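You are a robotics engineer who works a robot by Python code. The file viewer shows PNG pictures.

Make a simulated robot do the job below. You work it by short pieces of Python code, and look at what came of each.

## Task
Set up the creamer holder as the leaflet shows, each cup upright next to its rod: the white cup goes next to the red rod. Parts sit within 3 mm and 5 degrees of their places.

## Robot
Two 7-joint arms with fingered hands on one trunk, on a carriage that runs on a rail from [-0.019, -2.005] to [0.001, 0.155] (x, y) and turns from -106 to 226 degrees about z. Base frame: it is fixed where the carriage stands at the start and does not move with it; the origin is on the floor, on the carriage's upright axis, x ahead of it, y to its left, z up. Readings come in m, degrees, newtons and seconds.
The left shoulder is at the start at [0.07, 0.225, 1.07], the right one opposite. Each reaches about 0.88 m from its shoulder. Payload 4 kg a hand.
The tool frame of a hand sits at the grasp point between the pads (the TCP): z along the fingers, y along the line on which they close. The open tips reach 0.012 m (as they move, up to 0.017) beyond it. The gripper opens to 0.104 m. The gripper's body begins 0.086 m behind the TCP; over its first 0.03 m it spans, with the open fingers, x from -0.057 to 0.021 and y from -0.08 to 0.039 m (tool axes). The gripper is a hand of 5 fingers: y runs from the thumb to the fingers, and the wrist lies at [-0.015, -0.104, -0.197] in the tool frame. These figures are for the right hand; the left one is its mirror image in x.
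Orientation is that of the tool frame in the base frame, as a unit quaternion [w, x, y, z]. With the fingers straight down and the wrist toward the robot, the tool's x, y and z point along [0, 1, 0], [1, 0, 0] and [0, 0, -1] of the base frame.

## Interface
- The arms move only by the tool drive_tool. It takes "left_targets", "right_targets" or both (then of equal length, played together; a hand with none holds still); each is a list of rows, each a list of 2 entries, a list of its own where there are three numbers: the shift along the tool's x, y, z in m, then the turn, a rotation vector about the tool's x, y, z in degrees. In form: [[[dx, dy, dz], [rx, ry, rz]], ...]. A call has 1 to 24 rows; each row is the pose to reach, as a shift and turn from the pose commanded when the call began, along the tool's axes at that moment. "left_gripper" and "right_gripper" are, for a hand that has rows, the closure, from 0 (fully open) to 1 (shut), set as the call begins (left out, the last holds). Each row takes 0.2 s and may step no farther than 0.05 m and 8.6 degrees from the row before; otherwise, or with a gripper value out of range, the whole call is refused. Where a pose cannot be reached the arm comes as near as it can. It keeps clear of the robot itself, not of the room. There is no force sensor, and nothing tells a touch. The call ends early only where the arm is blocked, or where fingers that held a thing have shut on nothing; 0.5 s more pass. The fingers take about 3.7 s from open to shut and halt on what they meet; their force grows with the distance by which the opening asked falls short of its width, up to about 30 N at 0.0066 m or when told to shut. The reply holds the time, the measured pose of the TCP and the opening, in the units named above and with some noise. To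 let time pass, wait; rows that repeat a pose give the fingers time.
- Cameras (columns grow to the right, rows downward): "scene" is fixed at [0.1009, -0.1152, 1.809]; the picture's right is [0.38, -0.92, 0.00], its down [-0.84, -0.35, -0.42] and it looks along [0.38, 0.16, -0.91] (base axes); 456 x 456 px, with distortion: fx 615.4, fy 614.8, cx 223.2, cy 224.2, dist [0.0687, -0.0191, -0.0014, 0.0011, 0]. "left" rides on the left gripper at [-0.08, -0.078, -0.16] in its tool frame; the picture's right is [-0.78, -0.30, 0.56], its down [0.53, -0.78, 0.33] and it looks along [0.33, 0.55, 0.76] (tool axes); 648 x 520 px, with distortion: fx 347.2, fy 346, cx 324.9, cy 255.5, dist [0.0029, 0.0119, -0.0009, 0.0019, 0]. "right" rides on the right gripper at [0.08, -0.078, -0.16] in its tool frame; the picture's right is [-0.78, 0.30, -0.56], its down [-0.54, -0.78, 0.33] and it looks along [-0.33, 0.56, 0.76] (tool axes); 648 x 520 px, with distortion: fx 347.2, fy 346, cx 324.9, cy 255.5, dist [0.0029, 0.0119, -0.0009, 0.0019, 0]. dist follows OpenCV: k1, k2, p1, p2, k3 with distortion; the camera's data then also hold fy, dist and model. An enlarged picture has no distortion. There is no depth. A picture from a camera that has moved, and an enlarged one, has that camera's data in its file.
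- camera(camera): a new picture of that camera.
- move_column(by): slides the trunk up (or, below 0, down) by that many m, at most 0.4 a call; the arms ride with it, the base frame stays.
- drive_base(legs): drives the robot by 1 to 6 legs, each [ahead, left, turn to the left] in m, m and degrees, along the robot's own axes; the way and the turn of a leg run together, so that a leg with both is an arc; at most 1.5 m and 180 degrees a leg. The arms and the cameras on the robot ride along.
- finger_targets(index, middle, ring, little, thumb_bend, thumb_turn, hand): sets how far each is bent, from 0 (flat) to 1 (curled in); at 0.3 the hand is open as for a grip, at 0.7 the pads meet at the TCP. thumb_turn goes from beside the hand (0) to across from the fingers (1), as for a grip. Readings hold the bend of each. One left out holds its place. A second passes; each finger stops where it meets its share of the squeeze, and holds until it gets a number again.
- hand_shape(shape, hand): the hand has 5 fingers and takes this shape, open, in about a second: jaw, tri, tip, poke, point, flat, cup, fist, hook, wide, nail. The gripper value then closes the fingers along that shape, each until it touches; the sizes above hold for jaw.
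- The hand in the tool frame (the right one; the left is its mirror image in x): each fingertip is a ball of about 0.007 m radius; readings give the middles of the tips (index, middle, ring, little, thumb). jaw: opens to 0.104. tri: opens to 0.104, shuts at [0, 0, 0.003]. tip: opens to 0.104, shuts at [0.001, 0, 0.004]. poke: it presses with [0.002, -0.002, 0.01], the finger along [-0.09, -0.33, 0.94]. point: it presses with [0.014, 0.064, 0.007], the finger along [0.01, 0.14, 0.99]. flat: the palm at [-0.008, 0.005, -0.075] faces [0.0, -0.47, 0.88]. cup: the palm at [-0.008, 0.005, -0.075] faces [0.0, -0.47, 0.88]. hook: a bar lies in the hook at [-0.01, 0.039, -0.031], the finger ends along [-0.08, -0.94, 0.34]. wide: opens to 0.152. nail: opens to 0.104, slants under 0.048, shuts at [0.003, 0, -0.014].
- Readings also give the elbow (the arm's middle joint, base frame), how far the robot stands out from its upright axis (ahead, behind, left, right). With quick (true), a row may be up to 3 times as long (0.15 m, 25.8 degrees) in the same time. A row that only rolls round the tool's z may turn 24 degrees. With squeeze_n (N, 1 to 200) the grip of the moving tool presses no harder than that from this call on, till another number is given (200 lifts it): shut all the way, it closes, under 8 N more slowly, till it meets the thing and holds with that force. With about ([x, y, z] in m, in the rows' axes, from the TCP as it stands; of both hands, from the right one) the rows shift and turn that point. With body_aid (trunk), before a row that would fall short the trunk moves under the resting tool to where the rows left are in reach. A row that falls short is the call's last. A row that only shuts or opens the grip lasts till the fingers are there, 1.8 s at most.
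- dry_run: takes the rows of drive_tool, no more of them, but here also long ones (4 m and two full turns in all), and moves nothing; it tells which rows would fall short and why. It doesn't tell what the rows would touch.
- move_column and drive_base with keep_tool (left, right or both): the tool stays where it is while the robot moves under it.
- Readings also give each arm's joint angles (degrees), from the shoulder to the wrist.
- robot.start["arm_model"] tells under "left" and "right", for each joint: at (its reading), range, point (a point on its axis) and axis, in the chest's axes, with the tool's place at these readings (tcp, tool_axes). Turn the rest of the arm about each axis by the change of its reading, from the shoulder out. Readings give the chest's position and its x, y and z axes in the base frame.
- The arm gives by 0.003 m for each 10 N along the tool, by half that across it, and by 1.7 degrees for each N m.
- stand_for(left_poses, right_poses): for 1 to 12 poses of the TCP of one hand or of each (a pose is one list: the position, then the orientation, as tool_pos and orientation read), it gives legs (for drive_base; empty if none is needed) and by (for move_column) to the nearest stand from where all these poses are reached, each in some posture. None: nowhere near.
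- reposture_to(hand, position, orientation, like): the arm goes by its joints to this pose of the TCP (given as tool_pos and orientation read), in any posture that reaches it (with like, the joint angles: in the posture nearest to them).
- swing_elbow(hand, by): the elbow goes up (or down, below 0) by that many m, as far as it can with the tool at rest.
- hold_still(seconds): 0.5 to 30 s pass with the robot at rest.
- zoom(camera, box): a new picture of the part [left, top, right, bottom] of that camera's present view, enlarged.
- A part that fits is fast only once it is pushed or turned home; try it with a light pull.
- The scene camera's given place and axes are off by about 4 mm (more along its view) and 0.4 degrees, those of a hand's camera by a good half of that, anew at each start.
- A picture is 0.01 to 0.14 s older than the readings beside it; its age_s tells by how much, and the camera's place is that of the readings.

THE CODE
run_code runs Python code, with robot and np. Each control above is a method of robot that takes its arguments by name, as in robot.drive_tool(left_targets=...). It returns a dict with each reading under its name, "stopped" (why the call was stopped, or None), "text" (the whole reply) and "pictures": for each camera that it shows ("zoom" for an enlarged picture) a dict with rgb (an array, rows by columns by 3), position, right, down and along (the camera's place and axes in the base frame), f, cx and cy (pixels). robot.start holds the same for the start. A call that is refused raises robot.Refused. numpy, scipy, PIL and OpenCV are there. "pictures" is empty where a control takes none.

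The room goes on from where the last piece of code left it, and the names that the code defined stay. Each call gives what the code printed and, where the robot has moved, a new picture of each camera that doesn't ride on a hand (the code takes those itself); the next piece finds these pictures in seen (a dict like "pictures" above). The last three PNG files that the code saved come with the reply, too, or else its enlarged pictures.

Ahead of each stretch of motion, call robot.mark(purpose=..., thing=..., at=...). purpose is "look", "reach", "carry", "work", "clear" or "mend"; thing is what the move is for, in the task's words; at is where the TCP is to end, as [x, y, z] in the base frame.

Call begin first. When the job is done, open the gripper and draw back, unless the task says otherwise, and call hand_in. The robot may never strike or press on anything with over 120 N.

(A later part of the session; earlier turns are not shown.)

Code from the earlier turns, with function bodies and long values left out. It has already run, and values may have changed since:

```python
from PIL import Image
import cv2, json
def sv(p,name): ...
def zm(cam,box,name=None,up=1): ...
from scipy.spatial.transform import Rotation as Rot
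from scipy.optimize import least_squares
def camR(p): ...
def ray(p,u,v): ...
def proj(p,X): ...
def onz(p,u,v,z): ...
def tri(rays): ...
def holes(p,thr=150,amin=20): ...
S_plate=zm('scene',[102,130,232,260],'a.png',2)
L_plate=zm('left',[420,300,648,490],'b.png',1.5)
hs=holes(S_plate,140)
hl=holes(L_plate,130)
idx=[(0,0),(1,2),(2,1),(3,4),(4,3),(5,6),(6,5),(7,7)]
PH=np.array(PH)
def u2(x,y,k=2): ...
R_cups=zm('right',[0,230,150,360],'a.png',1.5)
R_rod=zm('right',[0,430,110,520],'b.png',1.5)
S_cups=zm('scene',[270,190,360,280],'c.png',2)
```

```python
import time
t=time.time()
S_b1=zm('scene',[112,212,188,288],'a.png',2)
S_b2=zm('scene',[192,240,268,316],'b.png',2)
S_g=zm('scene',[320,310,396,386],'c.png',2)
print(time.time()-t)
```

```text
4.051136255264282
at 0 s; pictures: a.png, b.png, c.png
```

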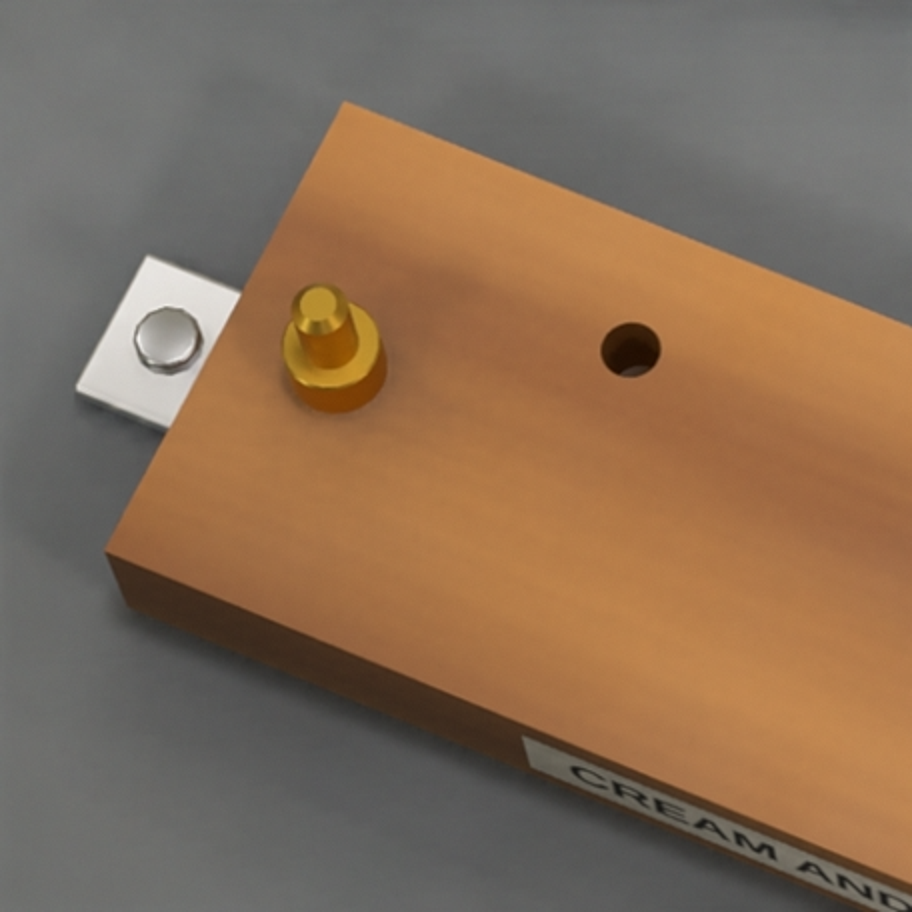

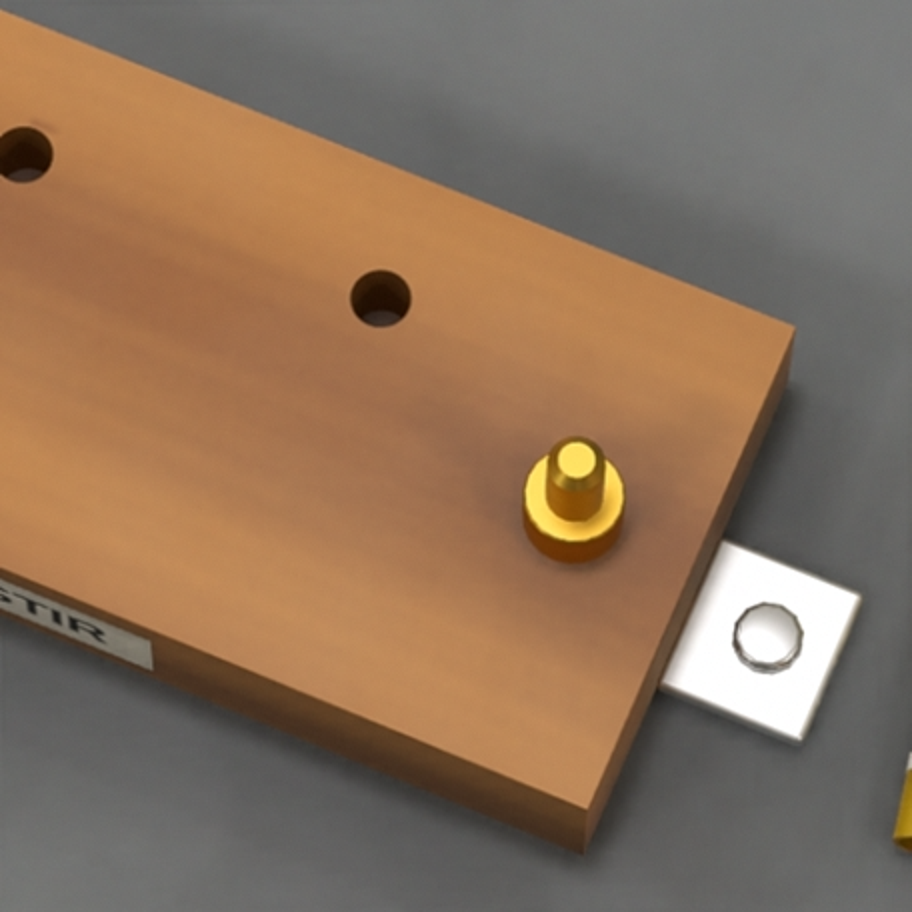

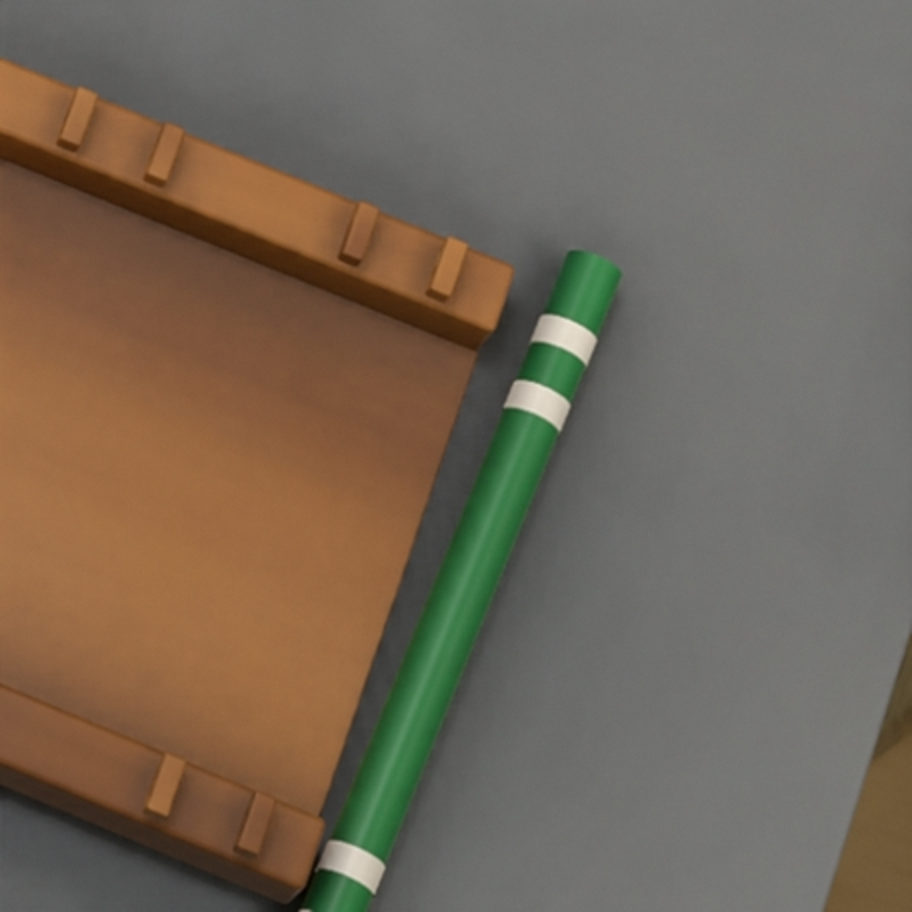

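```python
print('green tip',tri([ray(S_g,*u2(595,262)),ray(R_rod,*u2(494,229,1.5))]))
print('rack corner',tri([ray(S_g,*u2(514,266)),ray(R_rod,*u2(353,270,1.5))]))
print('rack corner2',tri([ray(S_g,*u2(492,332)),ray(R_rod,*u2(291,364,1.5))]))
print('white rim',tri([ray(S_cups,*u2(601,702)),ray(R_cups,*u2(160,604,1.5))]))
print('white tab',tri([ray(S_cups,*u2(645,645)),ray(R_cups,*u2(190,567,1.5))]))
print('brown rim',tri([ray(S_cups,*u2(726,325)),ray(R_cups,*u2(441,258,1.5))]))
zt=0.823; zb=0.847
for n,p,uv,z in [('BL',S_b1,(345,100),zb),('FL',S_b1,(105,553),zb),('h1',S_b1,(631,350),zb),('h2',S_b2,(23,154),zb),('h3',S_b2,(381,298),zb),('BR',S_b2,(796,327),zb),('FR',S_b2,(587,807),zb)]:
    print(n,onz(p,*u2(*uv),z))
def zat(p,uv,xy):
    o,d=ray(p,*uv); t=(np.array(xy[:2])-o[:2])@d[:2]/(d[:2]@d[:2]); return o+t*d
FL=onz(S_b1,*u2(105,553),zb);FR=onz(S_b2,*u2(587,807),zb);BL=onz(S_b1,*u2(345,100),zb);BR=onz(S_b2,*u2(796,327),zb)
print(zat(S_b1,u2(128,607),FL),zat(S_b2,u2(584,855),FR))
C=(FL+FR+BL+BR)/4; e=(FL+BL-FR-BR); e/=np.linalg.norm(e); print(C,e)
print('pin tops',zat(S_b1,u2(319,303),C+.09*e),zat(S_b2,u2(577,460),C-.09*e))
print('collar tops',zat(S_b1,u2(332,346),C+.09*e),zat(S_b2,u2(574,496),C-.09*e))
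S_rods=zm('scene',[240,240,400,400])
for n,a,b in [('y',(239,53),(167,400)),('r',(262,357),(174,732)),('g',(738,523),(594,884))]:
    A=onz(S_rods,*u2(*a),zt+.004);B=onz(S_rods,*u2(*b),zt+.004);print(n,A,B,np.linalg.norm(A-B),np.degrees(np.arctan2(*(A-B)[1::-1])))
S0=robot.start['pictures']['scene']
for n,uv in [('leaf BL',(78,112)),('leaf BR',(287,181)),('table FR',(369,455)),('table F',(0,298)),('table L',(2,190)),('table B',(455,136))]: print(n,onz(S0,*uv,zt))
L0=robot.camera(camera='left')['pictures']['left'];R0=robot.camera(camera='right')['pictures']['right']
print('leaf 3',tri([ray(S0,244.5,21),ray(L0,405,95)]))
```

```text
green tip (array([ 0.4275, -0.2359,  0.8311]), [0.001282258903906148, 0.0012822589039060792])
rack corner (array([ 0.4206, -0.2253,  0.8375]), [0.0013543583093475746, 0.0013543583093475538])
rack corner2 (array([ 0.4111, -0.2254,  0.837 ]), [0.0014379323778377353, 0.0014379323778377718])
white rim (array([ 0.5158, -0.1371,  0.8431]), [0.0017720391591915193, 0.0017720391591914896])
white tab (array([ 0.5209, -0.14  ,  0.8601]), [0.001507496460803506, 0.0015074964608035252])
brown rim (array([ 0.5886, -0.1348,  0.8446]), [0.0017311647363438163, 0.001731164736343848])
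BL [0.4596 0.187  0.847 ]
FL [0.3837 0.1877 0.847 ]
h1 [0.4398 0.1327 0.847 ]
h2 [0.4392 0.0782 0.847 ]
h3 [0.4385 0.0236 0.847 ]
BR [ 0.4566 -0.0312  0.847 ]
FR [ 0.3815 -0.03    0.847 ]
[0.3838 0.1877 0.8259] [ 0.3815 -0.0302  0.8245]
[0.4203 0.0784 0.847 ] [0.012  0.9999 0.    ]
pin tops [0.4209 0.169  0.8722] [ 0.4196 -0.0127  0.8684]
collar tops [0.4208 0.169  0.8571] [ 0.4196 -0.0127  0.8538]
y [ 0.51   -0.0543  0.827 ] [ 0.4007 -0.0725  0.827 ] 0.11081736796260921 9.45147823201244
r [ 0.4233 -0.0934  0.827 ] [ 0.3125 -0.108   0.827 ] 0.11175608137561663 7.4933798559477705
g [ 0.429  -0.2351  0.827 ] [ 0.3177 -0.2281  0.827 ] 0.11142546372663219 -3.6111960454462912
leaf BL [0.6288 0.4035 0.823 ]
leaf BR [ 0.6413 -0.0169  0.823 ]
table FR [ 0.2506 -0.2879  0.823 ]
table F [0.2512 0.3474 0.823 ]
table L [0.4276 0.4494 0.823 ]
table B [ 0.8489 -0.2724  0.823 ]
leaf 3 (array([0.7677, 0.1239, 1.0406]), [0.0011657543151816546, 0.001165754315181515])
at 0 s; pictures: 025_zoom.png
```

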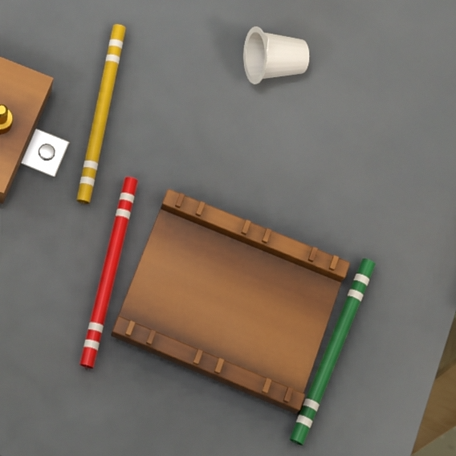

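```python
AM=robot.start['arm_model']
def rodr(a,t):
    K=np.array([[0,-a[2],a[1]],[a[2],0,-a[0]],[-a[1],a[0],0]]); return np.eye(3)+np.sin(t)*K+(1-np.cos(t))*K@K
MM={h:dict(at=np.array(m['at']),lo=np.array(m['range'])[:,0],hi=np.array(m['range'])[:,1],pt=np.array(m['point']),ax=np.array(m['axis'])/np.linalg.norm(m['axis'],axis=1)[:,None],tcp=np.array(m['tcp']),R=Rot.from_matrix(np.array(m['tool_axes']).T).as_matrix()) for h,m in AM.items()}
def fk(h,q,full=False):
    m=MM[h];R=np.eye(3);t=np.zeros(3);P=[];A=[]
    for i in range(7):
        P.append(R@m['pt'][i]+t);A.append(R@m['ax'][i])
        Ri=rodr(m['ax'][i],np.radians(q[i]-m['at'][i]))
        t=t+R@(m['pt'][i]-Ri@m['pt'][i]);R=R@Ri
    p=R@m['tcp']+t;Rt=R@m['R']
    return (p,Rt,np.array(P),np.array(A)) if full else (p,Rt)
def ik(h,p,R,q0,chest=(0,0,1.07),head=0,marg=2,it=60,center=0.0):
    Rc=rodr([0,0,1],np.radians(head)); p=Rc.T@(np.array(p)-chest);R=Rc.T@R
    m=MM[h];q=np.array(q0,float);mid=(m['lo']+m['hi'])/2;hw=(m['hi']-m['lo'])/2
    for k in range(it):
        pc,Rcur,P,A=fk(h,q,True)
        e=np.r_[p-pc,0.3*Rot.from_matrix(R@Rcur.T).as_rotvec()]
        if np.linalg.norm(e)<1e-4 and (center==0 or k>it-15): break
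        J=np.r_[np.cross(A,pc-P).T,0.3*A.T]
        Ji=J.T@np.linalg.inv(J@J.T+1e-4*np.eye(6))
        dq=np.degrees(Ji@e)
        if center and k<it-15:
            s=(q-mid)/hw; dq+=(np.eye(7)-Ji@J)@(-center*s**7)
        n=np.abs(dq).max()
        if n>15:dq*=15/n
        q=np.clip(q+dq,m['lo']+marg,m['hi']-marg)
    return q,np.linalg.norm(e)
def Rdown(az):
    a=np.radians(az);y=np.array([np.cos(a),np.sin(a),0]);z=np.array([0,0,-1.]);return np.stack([np.cross(y,z),y,z],1)
def margin(h,q): return min((q-MM[h]['lo']).min(),(MM[h]['hi']-q).min())
for z in [1.35,1.4,1.45,1.5]: print(onz(S0,15,363,z),onz(S0,100,378,z),onz(S0,170,428,z),onz(S0,197,455,z))
Pp=np.array([0.535,0.172,0.835]);Pb=np.array([0.42,0.078,0.86])
for h in ['left','right']:
  for cz in [1.07,1.2]:
    for nm,P in [('pick',Pp),('place',Pb)]:
      for sg in [1,-1]:
        q=MM[h]['at'].copy();s=''
        for az in range(0,241,15):
            q,e=ik(h,P,Rdown(sg*az),q,(0,0,cz),center=10)
            s+=f' {sg*az}:{margin(h,q):.0f}'+('' if e<1e-3 else 'X')
        print(h,cz,nm,s)
```

```text
[0.1318 0.0638 1.35  ] [0.1456 0.001  1.35  ] [ 0.1335 -0.0609  1.35  ] [ 0.1245 -0.0856  1.35  ]
[0.1285 0.0443 1.4   ] [ 0.1407 -0.0117  1.4   ] [ 0.1299 -0.0668  1.4   ] [ 0.1219 -0.0889  1.4   ]
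[0.1251 0.0248 1.45  ] [ 0.1359 -0.0243  1.45  ] [ 0.1264 -0.0727  1.45  ] [ 0.1193 -0.0921  1.45  ]
[0.1217 0.0053 1.5   ] [ 0.131 -0.037  1.5  ] [ 0.1228 -0.0786  1.5   ] [ 0.1168 -0.0953  1.5   ]
left 1.07 pick  0:24 15:24 30:22 45:20 60:18 75:17 90:14 105:6 120:2X 135:2X 150:2X 165:2X 180:2X 195:2X 210:2X 225:2X 240:2X
left 1.07 pick  0:24 -15:25 -30:28 -45:32 -60:38 -75:44 -90:40 -105:33 -120:26 -135:21 -150:15 -165:11 -180:8 -195:6 -210:5 -225:2X -240:2X
left 1.07 place  0:7 15:10 30:14 45:19 60:11 75:5 90:2 105:2X 120:2X 135:2X 150:2X 165:2X 180:2X 195:2X 210:2X 225:2X 240:2X
left 1.07 place  0:7 -15:6 -30:7 -45:10 -60:14 -75:19 -90:25 -105:30 -120:36 -135:30 -150:25 -165:21 -180:17 -195:14 -210:12 -225:10 -240:9
left 1.2 pick  0:31 15:27 30:18 45:14 60:15 75:14 90:13 105:3 120:2X 135:2X 150:2X 165:2X 180:2X 195:2X 210:2X 225:2X 240:2X
left 1.2 pick  0:31 -15:32 -30:35 -45:40 -60:45 -75:51 -90:47 -105:38 -120:31 -135:26 -150:21 -165:17 -180:14 -195:12 -210:7 -225:2X -240:2X
left 1.2 place  0:14 15:11 30:13 45:12 60:8 75:2X 90:2X 105:2X 120:2X 135:2X 150:2X 165:2X 180:2X 195:2X 210:2X 225:2X 240:2X
left 1.2 place  0:14 -15:13 -30:14 -45:16 -60:20 -75:25 -90:30 -105:36 -120:41 -135:36 -150:31 -165:26 -180:23 -195:19 -210:17 -225:16 -240:14
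right 1.07 pick  0:14 15:19 30:23 45:25 60:18 75:2X 90:2X 105:2X 120:2X 135:2X 150:2X 165:2X 180:2X 195:2X 210:2X 225:2X 240:2X
right 1.07 pick  0:14 -15:9 -30:4 -45:2X -60:2X -75:2X -90:2X -105:2X -120:2X -135:2X -150:2X -165:2X -180:2X -195:2X -210:2X -225:8 -240:16
right 1.07 place  0:26 15:24 30:23 45:23 60:26 75:14 90:2X 105:2X 120:2X 135:2X 150:2X 165:2X 180:2X 195:2X 210:3X 225:4X 240:2X
right 1.07 place  0:26 -15:20 -30:15 -45:12 -60:9 -75:7 -90:6 -105:6 -120:8 -135:10 -150:13 -165:17 -180:22 -195:27 -210:32 -225:37 -240:41
right 1.2 pick  0:12 15:16 30:20 45:23 60:22 75:2X 90:2X 105:2X 120:2X 135:2X 150:2X 165:2X 180:2X 195:2X 210:2X 225:2X 240:2X
right 1.2 pick  0:12 -15:7 -30:2 -45:2X -60:2X -75:2X -90:2X -105:2X -120:2X -135:2X -150:4X -165:7X -180:7X -195:7X -210:5X -225:2X -240:11
right 1.2 place  0:24 15:24 30:19 45:21 60:30 75:25 90:2X 105:2X 120:2X 135:2X 150:2X 165:2X 180:2X 195:2X 210:12 225:9 240:7
right 1.2 place  0:24 -15:18 -30:14 -45:11 -60:9 -75:7 -90:6 -105:6 -120:7 -135:9 -150:12 -165:16 -180:21 -195:26 -210:31 -225:36 -240:40
at 0 s; pictures: none, as the robot has not moved
```

```python
def up(p,k=4): return cv2.resize(p['rgb'],None,fx=k,fy=k,interpolation=cv2.INTER_CUBIC).astype(float)
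def cupmask(p,col,seed,k=4):
    a=cv2.GaussianBlur(up(p,k),(0,0),1.5);r,g,b=a[...,0],a[...,1],a[...,2]
    m={'blue':(b-r)>32,'brown':(r-b)>35,'white':a.mean(2)>140}[col].astype(np.uint8)
    n,l=cv2.connectedComponents(m);m=(l==l[int(seed[1]*k),int(seed[0]*k)]).astype(np.uint8)
    c=max(cv2.findContours(m,cv2.RETR_EXTERNAL,cv2.CHAIN_APPROX_NONE)[0],key=len)[:,0]
    return (c+.5)/k-.5
TH=np.linspace(0,2*np.pi,72,endpoint=False);DIRS=np.stack([np.cos(TH),np.sin(TH)],1)
def circ(c,a,r,n=72):
    a=np.array(a,float);a=a/np.linalg.norm(a);u=np.cross(a,[0,0,1.]) if abs(a[2])<.9 else np.cross(a,[1.,0,0]);u/=np.linalg.norm(u);v=np.cross(a,u)
    t=np.linspace(0,2*np.pi,n,endpoint=False);return c+r*(np.outer(np.cos(t),u)+np.outer(np.sin(t),v))
def azel(az,el): az,el=np.radians([az,el]);return np.array([np.cos(el)*np.cos(az),np.cos(el)*np.sin(az),np.sin(el)])
def draw(p,sets,name,k=2,cols=None):
    im=np.ascontiguousarray(cv2.resize(p['rgb'],None,fx=k,fy=k,interpolation=cv2.INTER_CUBIC))
    cl=[(255,0,255),(0,255,255),(0,255,0),(255,255,0),(255,0,0)]
    for i,X in enumerate(sets):
        for u,v in (proj(p,X)+.5)*k-.5:
            if abs(u)<1e4 and abs(v)<1e4: cv2.circle(im,(int(u*16),int(v*16)),14,cl[(cols[i] if cols else i)%5],-1,cv2.LINE_AA,4)
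    Image.fromarray(im).save(name)
zt=0.825
CUP={};sets=[]
for col,seed,az0,tab in [('white',(350,350),112,(645,645)),('blue',(90,160),22,(207,222)),('brown',(330,130),-120,(711,266))]:
    c=cupmask(S_cups,col,seed);sup=(c@DIRS.T).max(0)
    def model(x):
        X,Y,az,rr,rb,H=x;el=np.degrees(np.arctan((rr-rb)/(H-0.0005)));a=azel(az,el);top=np.array([X,Y,zt+rr*np.cos(np.radians(el))])
        return top,a,np.r_[circ(top,a,rr),circ(top-H*a,a,rb)]
    f=lambda x:(proj(S_cups,model(x)[2])@DIRS.T).max(0)-sup
    X0=onz(S_cups,*seed,zt+.015)+.017*azel(az0,0)
    s=least_squares(f,[X0[0],X0[1],az0,.0175,.0105,.034],x_scale=[.001,.001,1,.001,.001,.001],loss='soft_l1',f_scale=.5)
    top,a,P=model(s.x)
    u=np.cross([0,0,1],a);u/=np.linalg.norm(u);v=np.cross(a,u)
    g=lambda y:proj(S_cups,top+.0205*(np.cos(y[0])*v+np.sin(y[0])*u))[0]-u2(*tab)
    s2=least_squares(g,[0.]);td=np.cos(s2.x[0])*v+np.sin(s2.x[0])*u
    print(col,s.x,np.std(s.fun),top,a,'tab',np.degrees(s2.x),s2.fun,td)
    CUP[col]=dict(top=top,a=a,tab=td);sets+= [np.r_[P,[top+.0205*td]]]
draw(S_cups,sets,'a.png')
for i in range(4):
    r=robot.camera(camera='left');print(r['pictures']['left']['position'],r['pictures']['left']['along'],r.get('left_tool_pos'))
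print(r['text'])
```

```text
white [  0.5174  -0.1353 116.3894   0.017    0.0099   0.03  ] 0.09471623494631348 [ 0.5174 -0.1353  0.8415] [-0.432   0.8707  0.2352] tab [-5.2341] [ 0.1902 -0.0379] [ 0.1858 -0.1693  0.9679]
blue [ 0.57   -0.0422 22.9364  0.0166  0.0099  0.0298] 0.339466347390893 [ 0.57   -0.0422  0.8412] [0.8977 0.3799 0.2231] tab [-6.6142] [ 0.0253 -1.3332] [-0.1592 -0.1924  0.9683]
brown [   0.5914   -0.1335 -123.973     0.0168    0.0096    0.0299] 0.13908780490418488 [ 0.5914 -0.1335  0.8413] [-0.5425 -0.8052  0.2396] tab [-10.5307] [-0.0388 -0.0504] [-0.0199  0.2975  0.9545]
[0.5103 0.1509 1.2626] [ 0.5552  0.3341 -0.7616] None
[0.5103 0.1509 1.2626] [ 0.5552  0.3341 -0.7616] None
[0.5103 0.1509 1.2626] [ 0.5552  0.3341 -0.7616] None
[0.5103 0.1509 1.2626] [ 0.5552  0.3341 -0.7616] None
taken
at 0 s; pictures: a.png
```

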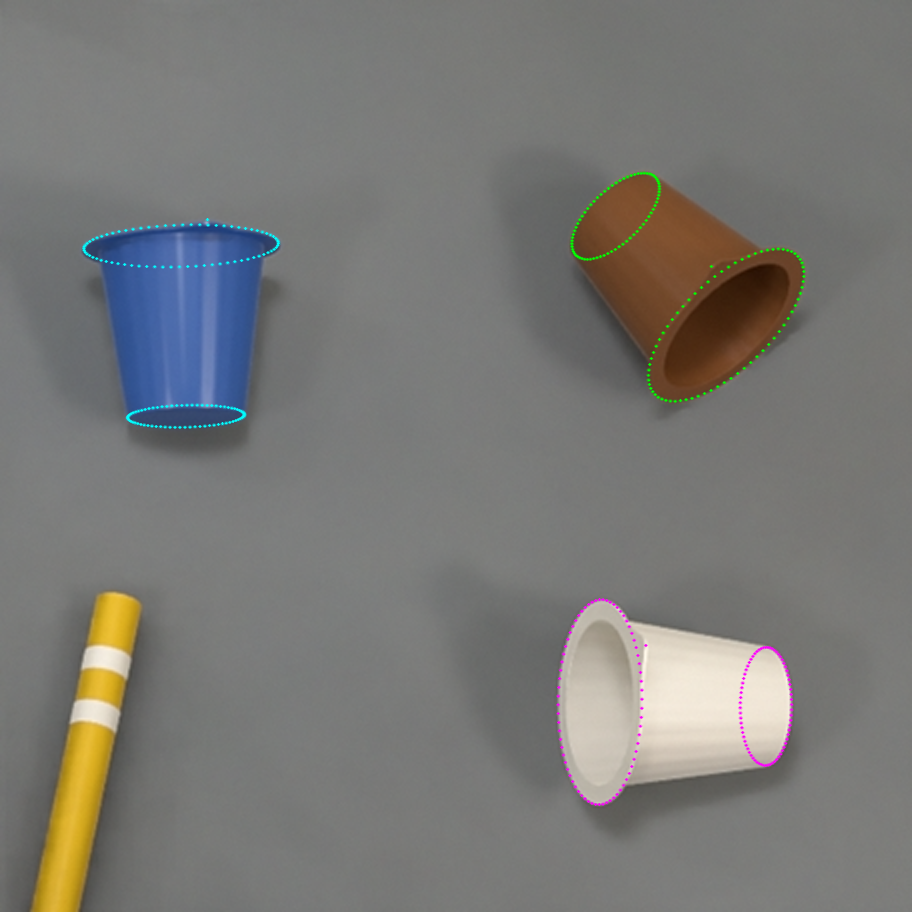

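```python
Z=np.array([0,0,1.])
def unit(v): v=np.array(v,float);return v/np.linalg.norm(v)
def Rgrip(h,a,f,phi):
    s=1 if h=='right' else -1; a=unit(a);f=unit(f-(f@a)*a);c,sn=np.cos(np.radians(phi)),np.sin(np.radians(phi))
    z=c*f-sn*a;x=s*(sn*f+c*a);return np.stack([x,np.cross(z,x),z],1)
def slerp(R0,R1,t): return Rot.from_rotvec(t*Rot.from_matrix(R1@R0.T).as_rotvec()).as_matrix()@R0
def follow(h,q,p0,R0,p1,R1,chest,head=0,n=10):
    mn=99;ok=True
    for t in np.linspace(0,1,n+1)[1:]:
        q,e=ik(h,p0+(p1-p0)*t,slerp(R0,R1,t),q,chest,head,center=10,it=35)
        mn=min(mn,margin(h,q));ok&=e<1e-3
    return q,mn,ok,e<1e-3
HC=np.array([0.4203,0.0784,0.847])
slot={'white':-.054,'blue':0,'brown':.054,'r':-.054,'y':0,'g':.054}
for col in CUP:
  c=CUP[col]
  for h in ['left','right']:
    for by in [0.15,0,-0.2,-0.4]:
      out=''
      for cz in [1.07,1.22]:
        ch=np.array([0,by,cz]);q=MM[h]['at'];p0,R0_=fk(h,q);p0=p0+ch
        R1=Rgrip(h,c['a'],-Z,45);p1=c['top']-.011*c['a']
        q1,m1,o1,e1=follow(h,q,p0,R0_,p1,R1,ch)
        R2=Rgrip(h,Z,np.array([1.,0,0]),45);p2=HC+[-.012,slot[col],.02]
        q2,m2,o2,e2=follow(h,q1,p1,R1,p2,R2,ch)
        out+=f' | cz{cz} pick {margin(h,q1):.0f}{"" if e1 else "X"} place {margin(h,q2):.0f}{"" if e2 else "X"} path {m2:.0f}{"" if o2 else "X"} elb {fk(h,q1,True)[2][3][2]+cz:.2f} {fk(h,q2,True)[2][3][2]+cz:.2f}'
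      print(col,h,by,out)
```

```text
white left 0.15  | cz1.07 pick 2X place 2X path 2X elb 1.01 1.14 | cz1.22 pick 2X place 2X path 2X elb 1.10 1.13
white left 0  | cz1.07 pick 29 place 9 path 9 elb 0.96 1.22 | cz1.22 pick 25 place 8 path 8 elb 1.05 1.20
white left -0.2  | cz1.07 pick 28 place 2X path 2X elb 0.95 1.22 | cz1.22 pick 33 place 5 path 5 elb 1.04 1.19
white left -0.4  | cz1.07 pick 15 place 2X path 2X elb 0.98 1.07 | cz1.22 pick 20 place 2X path 2X elb 1.06 1.18
white right 0.15  | cz1.07 pick 16 place 8 path 2X elb 1.08 1.24 | cz1.22 pick 2X place 8 path 2X elb 1.15 1.22
white right 0  | cz1.07 pick 19 place 3 path 3 elb 1.12 1.21 | cz1.22 pick 5 place 3 path 3 elb 1.18 1.19
white right -0.2  | cz1.07 pick 22 place 2X path 2X elb 1.15 1.11 | cz1.22 pick 19 place 2X path 2X elb 1.19 1.07
white right -0.4  | cz1.07 pick 2X place 2X path 2X elb 1.05 1.04 | cz1.22 pick 2X place 2X path 2X elb 1.08 1.01
blue left 0.15  | cz1.07 pick 2X place 2X path 2X elb 1.06 1.16 | cz1.22 pick 3X place 2X path 2X elb 1.14 0.91
blue left 0  | cz1.07 pick 2X place 2X path 2X elb 1.05 1.37 | cz1.22 pick 3X place 10 path 2X elb 1.14 1.21
blue left -0.2  | cz1.07 pick 2X place 2X path 2X elb 1.11 0.97 | cz1.22 pick 2X place 10 path 2X elb 1.11 0.90
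blue left -0.4  | cz1.07 pick 2X place 2X path 2X elb 1.12 1.07 | cz1.22 pick 5 place 2X path 2X elb 1.13 1.18
blue right 0.15  | cz1.07 pick 9 place 14 path 11 elb 1.15 1.23 | cz1.22 pick 13 place 11 path 11 elb 1.17 1.21
blue right 0  | cz1.07 pick 2 place 2X path 2X elb 1.11 1.16 | cz1.22 pick 6 place 2X path 2X elb 1.13 1.15
blue right -0.2  | cz1.07 pick 2X place 2X path 2X elb 1.06 1.06 | cz1.22 pick 2X place 2X path 2X elb 1.12 1.52
blue right -0.4  | cz1.07 pick 2X place 2X path 2X elb 1.08 1.03 | cz1.22 pick 2X place 2X path 2X elb 1.13 1.01
brown left 0.15  | cz1.07 pick 2X place 2X path 2X elb 1.03 1.05 | cz1.22 pick 2X place 4 path 2X elb 1.08 0.91
brown left 0  | cz1.07 pick 17 place 2X path 2X elb 1.06 0.93 | cz1.22 pick 15 place 16 path 14 elb 1.09 0.89
brown left -0.2  | cz1.07 pick 38 place 2X path 2X elb 1.05 0.98 | cz1.22 pick 44 place 10 path 10 elb 1.09 0.91
brown left -0.4  | cz1.07 pick 31 place 8 path 8 elb 1.03 1.08 | cz1.22 pick 41 place 2X path 2X elb 1.11 1.22
brown right 0.15  | cz1.07 pick 2X place 8 path 2X elb 1.04 1.22 | cz1.22 pick 2X place 7 path 7 elb 1.11 1.20
brown right 0  | cz1.07 pick 2X place 2X path 2X elb 1.01 1.00 | cz1.22 pick 2X place 2X path 2X elb 1.11 1.00
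brown right -0.2  | cz1.07 pick 2X place 2X path 2X elb 1.05 1.38 | cz1.22 pick 2X place 2X path 2X elb 1.13 1.53
brown right -0.4  | cz1.07 pick 2X place 2X path 2X elb 1.03 0.87 | cz1.22 pick 2X place 2X path 2X elb 1.10 1.52
at 0 s; pictures: none, as the robot has not moved
```

```python
for h in MM:
    p,R,P,A=fk(h,np.zeros(7),True);print(h,p,'\n',R,'\n',np.c_[P,A], R.T@(P[5]-p))
import scipy;print(scipy.__version__)
```

```text
left [ 0.0346  0.2101 -0.8804] 
 [[ 0.0001  0.7986 -0.6019]
 [ 1.      0.0001  0.0002]
 [ 0.0002 -0.6019 -0.7986]] 
 [[ 0.07    0.155   0.      0.     -1.      0.    ]
 [ 0.07    0.225   0.      1.      0.     -0.0001]
 [ 0.07    0.225  -0.102   0.0001  0.      1.    ]
 [ 0.0899  0.225  -0.34   -0.0001 -1.     -0.    ]
 [ 0.07    0.225  -0.4424  0.0001 -0.0001  1.    ]
 [ 0.0699  0.2251 -0.66   -0.0001 -1.     -0.0002]
 [ 0.0698  0.225  -0.715   0.0001 -0.0002  1.    ]] [ 0.015  -0.1045 -0.1972]
right [ 0.0346 -0.21   -0.8804] 
 [[-0.0001  0.7988 -0.6016]
 [ 1.      0.0001  0.    ]
 [ 0.0001 -0.6016 -0.7988]] 
 [[ 0.07   -0.155   0.      0.     -1.      0.    ]
 [ 0.07   -0.225   0.     -1.      0.      0.    ]
 [ 0.07   -0.225  -0.102   0.      0.0001 -1.    ]
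 [ 0.09   -0.225  -0.34    0.     -1.     -0.0001]
 [ 0.07   -0.225  -0.4424  0.0001  0.0001 -1.    ]
 [ 0.07   -0.225  -0.66    0.0001 -1.     -0.0002]
 [ 0.0699 -0.225  -0.715   0.0002  0.0002 -1.    ]] [-0.0149 -0.1044 -0.1973]
1.16.1
at 0 s; pictures: none, as the robot has not moved
```

```python
PS=np.radians(np.arange(-180,180,3.))
def wrap(a): return (a+180)%360-180
def aik(h,p,R,chest=(0,0,1.07),head=0):
    # returns q[2,n,7], margin[2,n], elbow[n,3] ; branch 0: q6>0, 1: q6<0
    s=1 if h=='left' else -1
    Rc=rodr([0,0,1],np.radians(head)); p=Rc.T@(np.array(p)-chest);R=Rc.T@R
    S=np.array([.07,.225*s,0]);W=p+R@np.array([.015*s,-.1045,-.1973])-S;d=np.linalg.norm(W)
    l1,l2=np.hypot(.34,.02),np.hypot(.32,.02)
    c=(d*d-l1*l1-l2*l2)/(2*l1*l2)
    if abs(c)>1: return None,np.full((2,len(PS)),-99.),None
    q4=np.arccos(c)+np.arctan(.02/.34)+np.arctan(.02/.32)
    R4=rodr([0,-1,0],q4);E0=np.array([.02,0,-.34]);W0=E0+R4@np.array([-.02,0,-.32])
    def fr(w,e): w=unit(w);e=unit(e-(e@w)*w);return np.stack([w,e,np.cross(w,e)],1)
    Rs=Rot.from_rotvec(np.outer(PS*s,unit(W))).as_matrix()@(fr(W,-Z)@fr(W0,E0).T)
    e=Rot.from_matrix(Rs).as_euler('YXZ',degrees=True)
    q=np.zeros((2,len(PS),7));q[:,:,0]=-e[:,0];q[:,:,1]=s*e[:,1];q[:,:,2]=s*e[:,2];q[:,:,3]=np.degrees(q4)
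    alt=q[0,:,:3].copy();alt[:,0]=wrap(alt[:,0]+180);alt[:,1]=wrap(180-alt[:,1]);alt[:,2]=wrap(alt[:,2]+180)
    m=MM[h];mg=lambda x:np.minimum(x-m['lo'][:3],m['hi'][:3]-x).min(1)
    b=mg(alt)>mg(q[0,:,:3]);q[:,b,:3]=alt[b]
    Rw=np.transpose(Rs@R4,(0,2,1))@(R@R00[h].T)
    w=Rot.from_matrix(Rw).as_euler('ZYZ',degrees=True)
    q[1,:,4]=s*w[:,0];q[1,:,5]=-w[:,1];q[1,:,6]=s*w[:,2]
    q[0,:,4]=wrap(s*w[:,0]+180);q[0,:,5]=w[:,1];q[0,:,6]=wrap(s*w[:,2]+180)
    M=np.minimum(q-m['lo'],m['hi']-q).min(2)
    El=(Rs@E0+S); 
    bad=(El[:,2]+chest[2]<0.95)&((El@Rc.T)[:,0]>0.15)|((s*El[:,1]<0.2)&(El[:,0]<0.25))|(np.abs(PS-np.radians(55))>np.radians(90))
    M[:,bad]=-50
    return q,M,El@Rc.T+chest
R00={h:fk(h,np.zeros(7))[1] for h in MM}
for h in MM:
    p,R=fk(h,MM[h]['at']);q,M,E=aik(h,p+[0,0,1.07],R);d=np.abs(q-MM[h]['at']).max(2);i=np.unravel_index(d.argmin(),d.shape);print(h,i,np.degrees(PS[i[1]]),d.min(),M.max(1))
def best(h,p,R,ch,head=0):
    q,M,E=aik(h,p,R,np.array(ch),head);return '/'.join(f'{M[b].max():3.0f}@{np.degrees(PS[M[b].argmax()]):<4.0f}' for b in (0,1))
for col,h in [('white','right'),('white','left'),('blue','right'),('blue','left'),('brown','left'),('brown','right')]:
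    c=CUP[col]
    for by in [0.15,0,-0.15]:
      out=''
      for cz in [1.07,1.22]:
        ch=np.array([0,by,cz])
        R1=Rgrip(h,c['a'],-Z,45);p1=c['top']-.011*c['a']
        R2=Rgrip(h,Z,np.array([1.,0,0]),45);p2=HC+[-.012,slot[col],.02]
        out+=f' | cz{cz} pick {best(h,p1,R1,ch)} place {best(h,p2,R2,ch)}'
      print(f'{col:6}{h:6}{by:5}',out)
```

```text
left (np.int64(1), np.int64(75)) 45.0 0.3018804687265231 [38.4684 38.4684]
right (np.int64(0), np.int64(79)) 57.00000000000001 0.7437806168940071 [29.4716 30.6666]
white right  0.15  | cz1.07 pick  16@81  / 16@72   place   8@129 /  8@129  | cz1.22 pick  -4@105 / 27@6    place  15@-9  / 15@-9  
white right     0  | cz1.07 pick  19@93  / 19@81   place   6@126 /  6@126  | cz1.22 pick   9@123 / 30@15   place   4@114 /  4@114 
white right -0.15  | cz1.07 pick  31@114 / 31@114  place -11@105 /-11@105  | cz1.22 pick  20@114 / 31@99   place -10@78  /-10@78  
white left   0.15  | cz1.07 pick   2@87  /  2@87   place  -5@114 / -5@114  | cz1.22 pick -99@-180/-99@-180 place  -5@96  / -5@96  
white left      0  | cz1.07 pick  31@87  / 31@87   place  10@132 / 10@132  | cz1.22 pick  27@81  / 27@81   place   8@117 /  8@117 
white left  -0.15  | cz1.07 pick  49@96  / 41@81   place   2@120 /  2@120  | cz1.22 pick  49@87  / 43@75   place  17@-12 / 17@-12 
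blue  right  0.15  | cz1.07 pick  12@135 / 12@135  place  15@135 / 15@135  | cz1.22 pick  17@126 / 17@126  place  11@123 / 11@123 
blue  right     0  | cz1.07 pick   7@141 /  7@141  place   0@120 /  0@120  | cz1.22 pick   6@105 /  6@105  place  -0@105 / -0@105 
blue  right -0.15  | cz1.07 pick -99@-180/-99@-180 place -19@81  /-19@81   | cz1.22 pick -99@-180/-99@-180 place -20@69  /-20@69  
blue  left   0.15  | cz1.07 pick -99@-180/-99@-180 place   1@120 /  1@120  | cz1.22 pick -99@-180/-99@-180 place  -0@105 / -0@105 
blue  left      0  | cz1.07 pick -99@-180/-99@-180 place  15@135 / 15@135  | cz1.22 pick -99@-180/-99@-180 place  10@123 / 10@123 
blue  left  -0.15  | cz1.07 pick  -4@144 / -4@144  place  -3@0   / -3@0    | cz1.22 pick -99@-180/-99@-180 place  13@-12 / 13@-12 
brown left   0.15  | cz1.07 pick -15@84  /-15@84   place   6@126 /  6@126  | cz1.22 pick -99@-180/-99@-180 place   5@114 /  5@114 
brown left      0  | cz1.07 pick  18@84  / 18@84   place   8@126 /  8@126  | cz1.22 pick  14@93  / 16@72   place  18@-12 / 18@-12 
brown left  -0.15  | cz1.07 pick  32@114 / 40@102  place  -6@-3  / -6@-3   | cz1.22 pick  18@120 / 41@78   place  10@-9  / 10@-9  
brown right  0.15  | cz1.07 pick  28@111 / 24@96   place  10@129 / 10@129  | cz1.22 pick  32@114 / 18@66   place   8@117 /  8@117 
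brown right     0  | cz1.07 pick  40@102 / 33@84   place  -6@114 / -6@114  | cz1.22 pick  44@102 / 32@72   place  -6@96  / -6@96  
brown right -0.15  | cz1.07 pick  43@90  / 40@81   place -50@-180/-50@-180 | cz1.22 pick  37@87  / 37@84   place -99@-180/-99@-180
at 0 s; pictures: none, as the robot has not moved
```

```python
ROD={'y':(np.array([.51,-.0543,.829]),np.array([.4007,-.0725,.829])),'r':(np.array([.4233,-.0934,.829]),np.array([.3125,-.108,.829])),'g':(np.array([.429,-.2351,.829]),np.array([.3177,-.2281,.829]))}
oth={'left':'right','right':'left'}
print('reverse cups')
for h in ['right','left']:
  for col in CUP:
    c=CUP[col]
    for by in [0.15,0,-0.15]:
      out=''
      for cz in [1.07,1.22]:
        ch=np.array([0,by,cz])
        R1=Rgrip(oth[h],c['a'],-Z,45);p1=c['top']-.011*c['a']
        R2=Rgrip(oth[h],Z,np.array([1.,0,0]),45);p2=HC+[-.012,slot[col],.02]
        out+=f' | cz{cz} pick {best(h,p1,R1,ch)} place {best(h,p2,R2,ch)}'
      print(f'{col:6}{h:6}{by:5}',out)
print('rods pick')
for h in ['right','left']:
  for col,(A,B) in ROD.items():
    for by in [0.15,0,-0.15]:
      out=''
      for cz in [1.07,1.22]:
        ch=np.array([0,by,cz]);a=unit(A-B)
        out+=f' | cz{cz} far {best(h,A-.025*a,Rgrip(h,a,-Z,25),ch)} near {best(h,B+.025*a,Rgrip(h,-a,-Z,25),ch)}'
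      print(f'{col:2}{h:6}{by:5}',out)
print('rods place')
for h in ['right','left']:
  for col in 'gr':
    for by in [0.15,0,-.15]:
      for cz in [1.07,1.22]:
        ch=np.array([0,by,cz]);s=1 if h=='right' else -1
        print(f'{col:2}{h:6}{by:5} {cz}',' | '.join(f'{az}: '+best(h,HC+[.018,slot[col],.07],Rgrip(h,Z,azel(s*az,0),25),ch) for az in [30,60,90,120]))
```

```text
reverse cups
white right  0.15  | cz1.07 pick  11@129 / 11@129  place  -5@-3  / -5@-3   | cz1.22 pick  17@123 / 17@123  place   9@-3  /  9@-3  
white right     0  | cz1.07 pick  12@138 / 12@138  place   3@84  /  3@75   | cz1.22 pick  15@126 / 15@126  place  -5@-9  / 16@-9  
white right -0.15  | cz1.07 pick   0@135 /  0@135  place  15@120 / 24@72   | cz1.22 pick -99@-180/-99@-180 place  -6@144 / 30@54  
blue  right  0.15  | cz1.07 pick   8@138 /  7@126  place  -4@0   / -4@0    | cz1.22 pick -99@-180/-99@-180 place  10@-6  / 10@-6  
blue  right     0  | cz1.07 pick   9@138 /  8@117  place  10@90  / 10@75   | cz1.22 pick -99@-180/-99@-180 place -13@-6  / 21@-6  
blue  right -0.15  | cz1.07 pick -99@-180/-99@-180 place  15@102 / 18@78   | cz1.22 pick -99@-180/-99@-180 place  -0@129 / 21@54  
brown right  0.15  | cz1.07 pick  26@96  / 30@72   place  -1@3   / -1@3    | cz1.22 pick   6@69  / 42@24   place   3@-9  / 13@-9  
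brown right     0  | cz1.07 pick  23@114 / 29@72   place  12@108 / 17@72   | cz1.22 pick   3@129 / 41@45   place -11@141 / 28@48  
brown right -0.15  | cz1.07 pick  30@114 / 35@93   place   9@84  /  9@78   | cz1.22 pick  15@123 / 41@75   place   1@108 / 12@51  
white left   0.15  | cz1.07 pick   2@78  /  2@78   place  12@108 / 16@72   | cz1.22 pick  -0@72  /  0@60   place -12@138 / 27@15  
white left      0  | cz1.07 pick  25@102 / 27@90   place  -1@3   / -1@3    | cz1.22 pick  16@114 / 27@66   place   4@-6  / 12@-9  
white left  -0.15  | cz1.07 pick  22@111 / 22@75   place  -4@-6  / -4@-6   | cz1.22 pick   5@132 / 34@48   place  10@0   / 10@0   
blue  left   0.15  | cz1.07 pick  17@102 / 18@87   place   9@87  /  9@75   | cz1.22 pick -99@-180/-99@-180 place -12@-6  / 21@-6  
blue  left      0  | cz1.07 pick  28@117 / 41@81   place  -4@0   / -4@0    | cz1.22 pick  35@99  / 35@84   place  10@-6  / 10@-6  
blue  left  -0.15  | cz1.07 pick  34@108 / 40@81   place  -0@0   / -0@0    | cz1.22 pick  44@102 / 45@78   place  13@3   / 13@3   
brown left   0.15  | cz1.07 pick -99@-180/-99@-180 place   3@84  /  3@75   | cz1.22 pick -99@-180/-99@-180 place  -3@-9  / 15@-9  
brown left      0  | cz1.07 pick -99@-180/-99@-180 place  -5@-3  / -5@-3   | cz1.22 pick -99@-180/-99@-180 place   9@-3  /  9@-3  
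brown left  -0.15  | cz1.07 pick  -3@135 / -3@135  place   5@9   /  5@9    | cz1.22 pick -99@-180/-99@-180 place  18@6   / 18@6   
rods pick
y right  0.15  | cz1.07 far  15@129 / 15@129  near  16@36  / 16@36   | cz1.22 far  18@120 / 18@120  near  28@33  / 28@33  
y right     0  | cz1.07 far  15@138 / 15@138  near  13@75  / 13@75   | cz1.22 far  16@123 / 16@123  near  25@9   / 25@9   
y right -0.15  | cz1.07 far  -4@120 / -4@120  near  21@126 / 24@72   | cz1.22 far -99@-180/-99@-180 near  24@51  / 35@45  
r right  0.15  | cz1.07 far  14@126 / 14@126  near   3@27  /  3@27   | cz1.22 far  19@117 / 19@117  near  16@27  / 16@27  
r right     0  | cz1.07 far  19@132 / 19@132  near  -4@6   / -4@6    | cz1.22 far  19@120 / 17@120  near  10@-3  / 10@-3  
r right -0.15  | cz1.07 far   7@126 /  7@126  near   5@87  /  5@75   | cz1.22 far   7@105 /  7@105  near  11@48  / 18@-9  
g right  0.15  | cz1.07 far  11@129 / 11@129  near  16@42  / 16@42   | cz1.22 far  18@117 / 18@117  near  28@45  / 28@45  
g right     0  | cz1.07 far  14@126 / 14@126  near  -2@15  / -2@15   | cz1.22 far  19@117 / 19@117  near  12@6   / 12@6   
g right -0.15  | cz1.07 far  18@132 / 16@135  near  -6@0   / -6@0    | cz1.22 far  20@120 / 14@126  near   9@-9  /  9@-9  
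y left   0.15  | cz1.07 far -99@-180/-99@-180 near  20@90  / 20@81   | cz1.22 far -99@-180/-99@-180 near  13@105 / 21@60  
y left      0  | cz1.07 far   1@135 /  1@135  near  19@96  / 19@72   | cz1.22 far  -4@78  / -4@78   near   6@75  / 30@48  
y left  -0.15  | cz1.07 far  12@135 / 12@135  near   7@102 /  7@75   | cz1.22 far  16@126 / 16@126  near  19@48  / 19@-3  
r left   0.15  | cz1.07 far -99@-180/-99@-180 near  10@75  / 10@75   | cz1.22 far -99@-180/-99@-180 near   8@90  / 15@48  
r left      0  | cz1.07 far   4@120 /  4@120  near  12@75  / 12@75   | cz1.22 far   2@96  /  2@96   near  -3@93  / 24@0   
r left  -0.15  | cz1.07 far  18@132 / 15@138  near  -6@0   / -6@0    | cz1.22 far  20@120 / 12@129  near   5@21  /  9@-12 
g left   0.15  | cz1.07 far -99@-180/-99@-180 near  -6@75  / -6@75   | cz1.22 far -99@-180/-99@-180 near  -5@48  / -5@51  
g left      0  | cz1.07 far -99@-180/-99@-180 near  18@90  / 18@78   | cz1.22 far -99@-180/-99@-180 near  10@96  / 22@54  
g left  -0.15  | cz1.07 far   3@123 /  3@123  near   9@84  /  9@75   | cz1.22 far   3@99  /  3@99   near   5@48  / 22@-6  
rods place
g right  0.15 1.07 30:   5@9   /  5@9    | 60:  -8@12  / -3@-3   | 90:   7@-3  /  7@-3   | 120:  24@75  / 27@75  
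g right  0.15 1.22 30:  20@-18 / 20@-18  | 60:  14@45  / 14@-15  | 90:  21@6   / 21@0    | 120:  35@102 / 40@24  
g right     0 1.07 30:   3@123 /  3@123  | 60:  12@141 / 15@126  | 90:  -4@144 / 16@75   | 120:  33@75  / 33@75  
g right     0 1.22 30:   1@111 /  1@111  | 60:  24@0   / 29@12   | 90:  10@120 / 30@12   | 120:  39@96  / 45@48  
g right -0.15 1.07 30: -10@78  /-10@69   | 60:   5@105 /  9@72   | 90:  -6@99  / 25@75   | 120:  30@81  / 30@81  
g right -0.15 1.22 30:  -7@48  / -7@48   | 60:  13@45  / 13@45   | 90:  -3@78  / 26@60   | 120:  28@72  / 28@72  
r right  0.15 1.07 30:  -8@-6  / -8@-6   | 60:  -7@-3  / -7@-3   | 90:   9@-3  /  9@-3   | 120:  17@108 / 31@75  
r right  0.15 1.22 30:  10@-18 / 10@-18  | 60:  11@-3  / 11@-3   | 90:  23@51  / 23@6    | 120:  36@108 / 43@42  
r right     0 1.07 30:  11@138 / 11@138  | 60:   0@0   /  1@0    | 90:   8@0   /  8@0    | 120:  27@75  / 27@75  
r right     0 1.22 30:  26@-3  / 26@-3   | 60:  16@36  / 17@-15  | 90:  23@0   / 23@-3   | 120:  36@102 / 40@48  
r right -0.15 1.07 30:  -0@117 / -0@117  | 60:  12@129 / 14@123  | 90:  -5@75  / 21@75   | 120:  37@75  / 37@75  
r right -0.15 1.22 30:   5@42  /  5@42   | 60:  24@12  / 24@12   | 90:   5@114 / 34@48   | 120:  43@87  / 46@75  
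g left   0.15 1.07 30:  11@138 / 11@138  | 60:  -1@0   /  0@0    | 90:   8@0   /  8@0    | 120:  27@75  / 27@75  
g left   0.15 1.22 30:  25@-6  / 25@-6   | 60:  16@48  / 16@-15  | 90:  22@0   / 22@-3   | 120:  37@102 / 40@48  
g left      0 1.07 30:  -8@-6  / -8@-6   | 60:  -7@-3  / -7@-3   | 90:   9@-3  /  9@-3   | 120:  17@108 / 31@75  
g left      0 1.22 30:  10@-18 / 10@-18  | 60:  11@0   / 11@0    | 90:  24@60  / 24@6    | 120:  35@108 / 44@45  
g left  -0.15 1.07 30: -10@-3  /-10@-3   | 60:   4@-9  /  4@-9   | 90:  25@21  / 25@21   | 120:  27@135 / 36@60  
g left  -0.15 1.22 30:   8@48  /  8@6    | 60:  19@24  / 19@9    | 90:  38@108 / 38@30   | 120:  38@114 / 39@66  
r left   0.15 1.07 30:   3@126 /  3@126  | 60:  12@141 / 14@123  | 90:  -3@144 / 15@75   | 120:  32@75  / 32@75  
r left   0.15 1.22 30:   1@48  /  1@48   | 60:  23@0   / 28@6    | 90:  11@120 / 29@9    | 120:  39@96  / 45@45  
r left      0 1.07 30:   4@6   /  4@6    | 60: -10@18  / -4@-3   | 90:   6@-3  /  6@-3   | 120:  22@75  / 27@75  
r left      0 1.22 30:  20@-18 / 20@-18  | 60:  13@45  / 13@-12  | 90:  21@9   / 21@0    | 120:  35@105 / 40@24  
r left  -0.15 1.07 30: -11@-6  /-11@-6   | 60:  -6@-3  / -6@-3   | 90:  12@0   / 12@0    | 120:  20@132 / 31@75  
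r left  -0.15 1.22 30:   8@-12 /  8@-12  | 60:  12@3   / 12@3    | 90:  26@99  / 26@9    | 120:  37@111 / 47@57
at 0 s; pictures: none, as the robot has not moved
```

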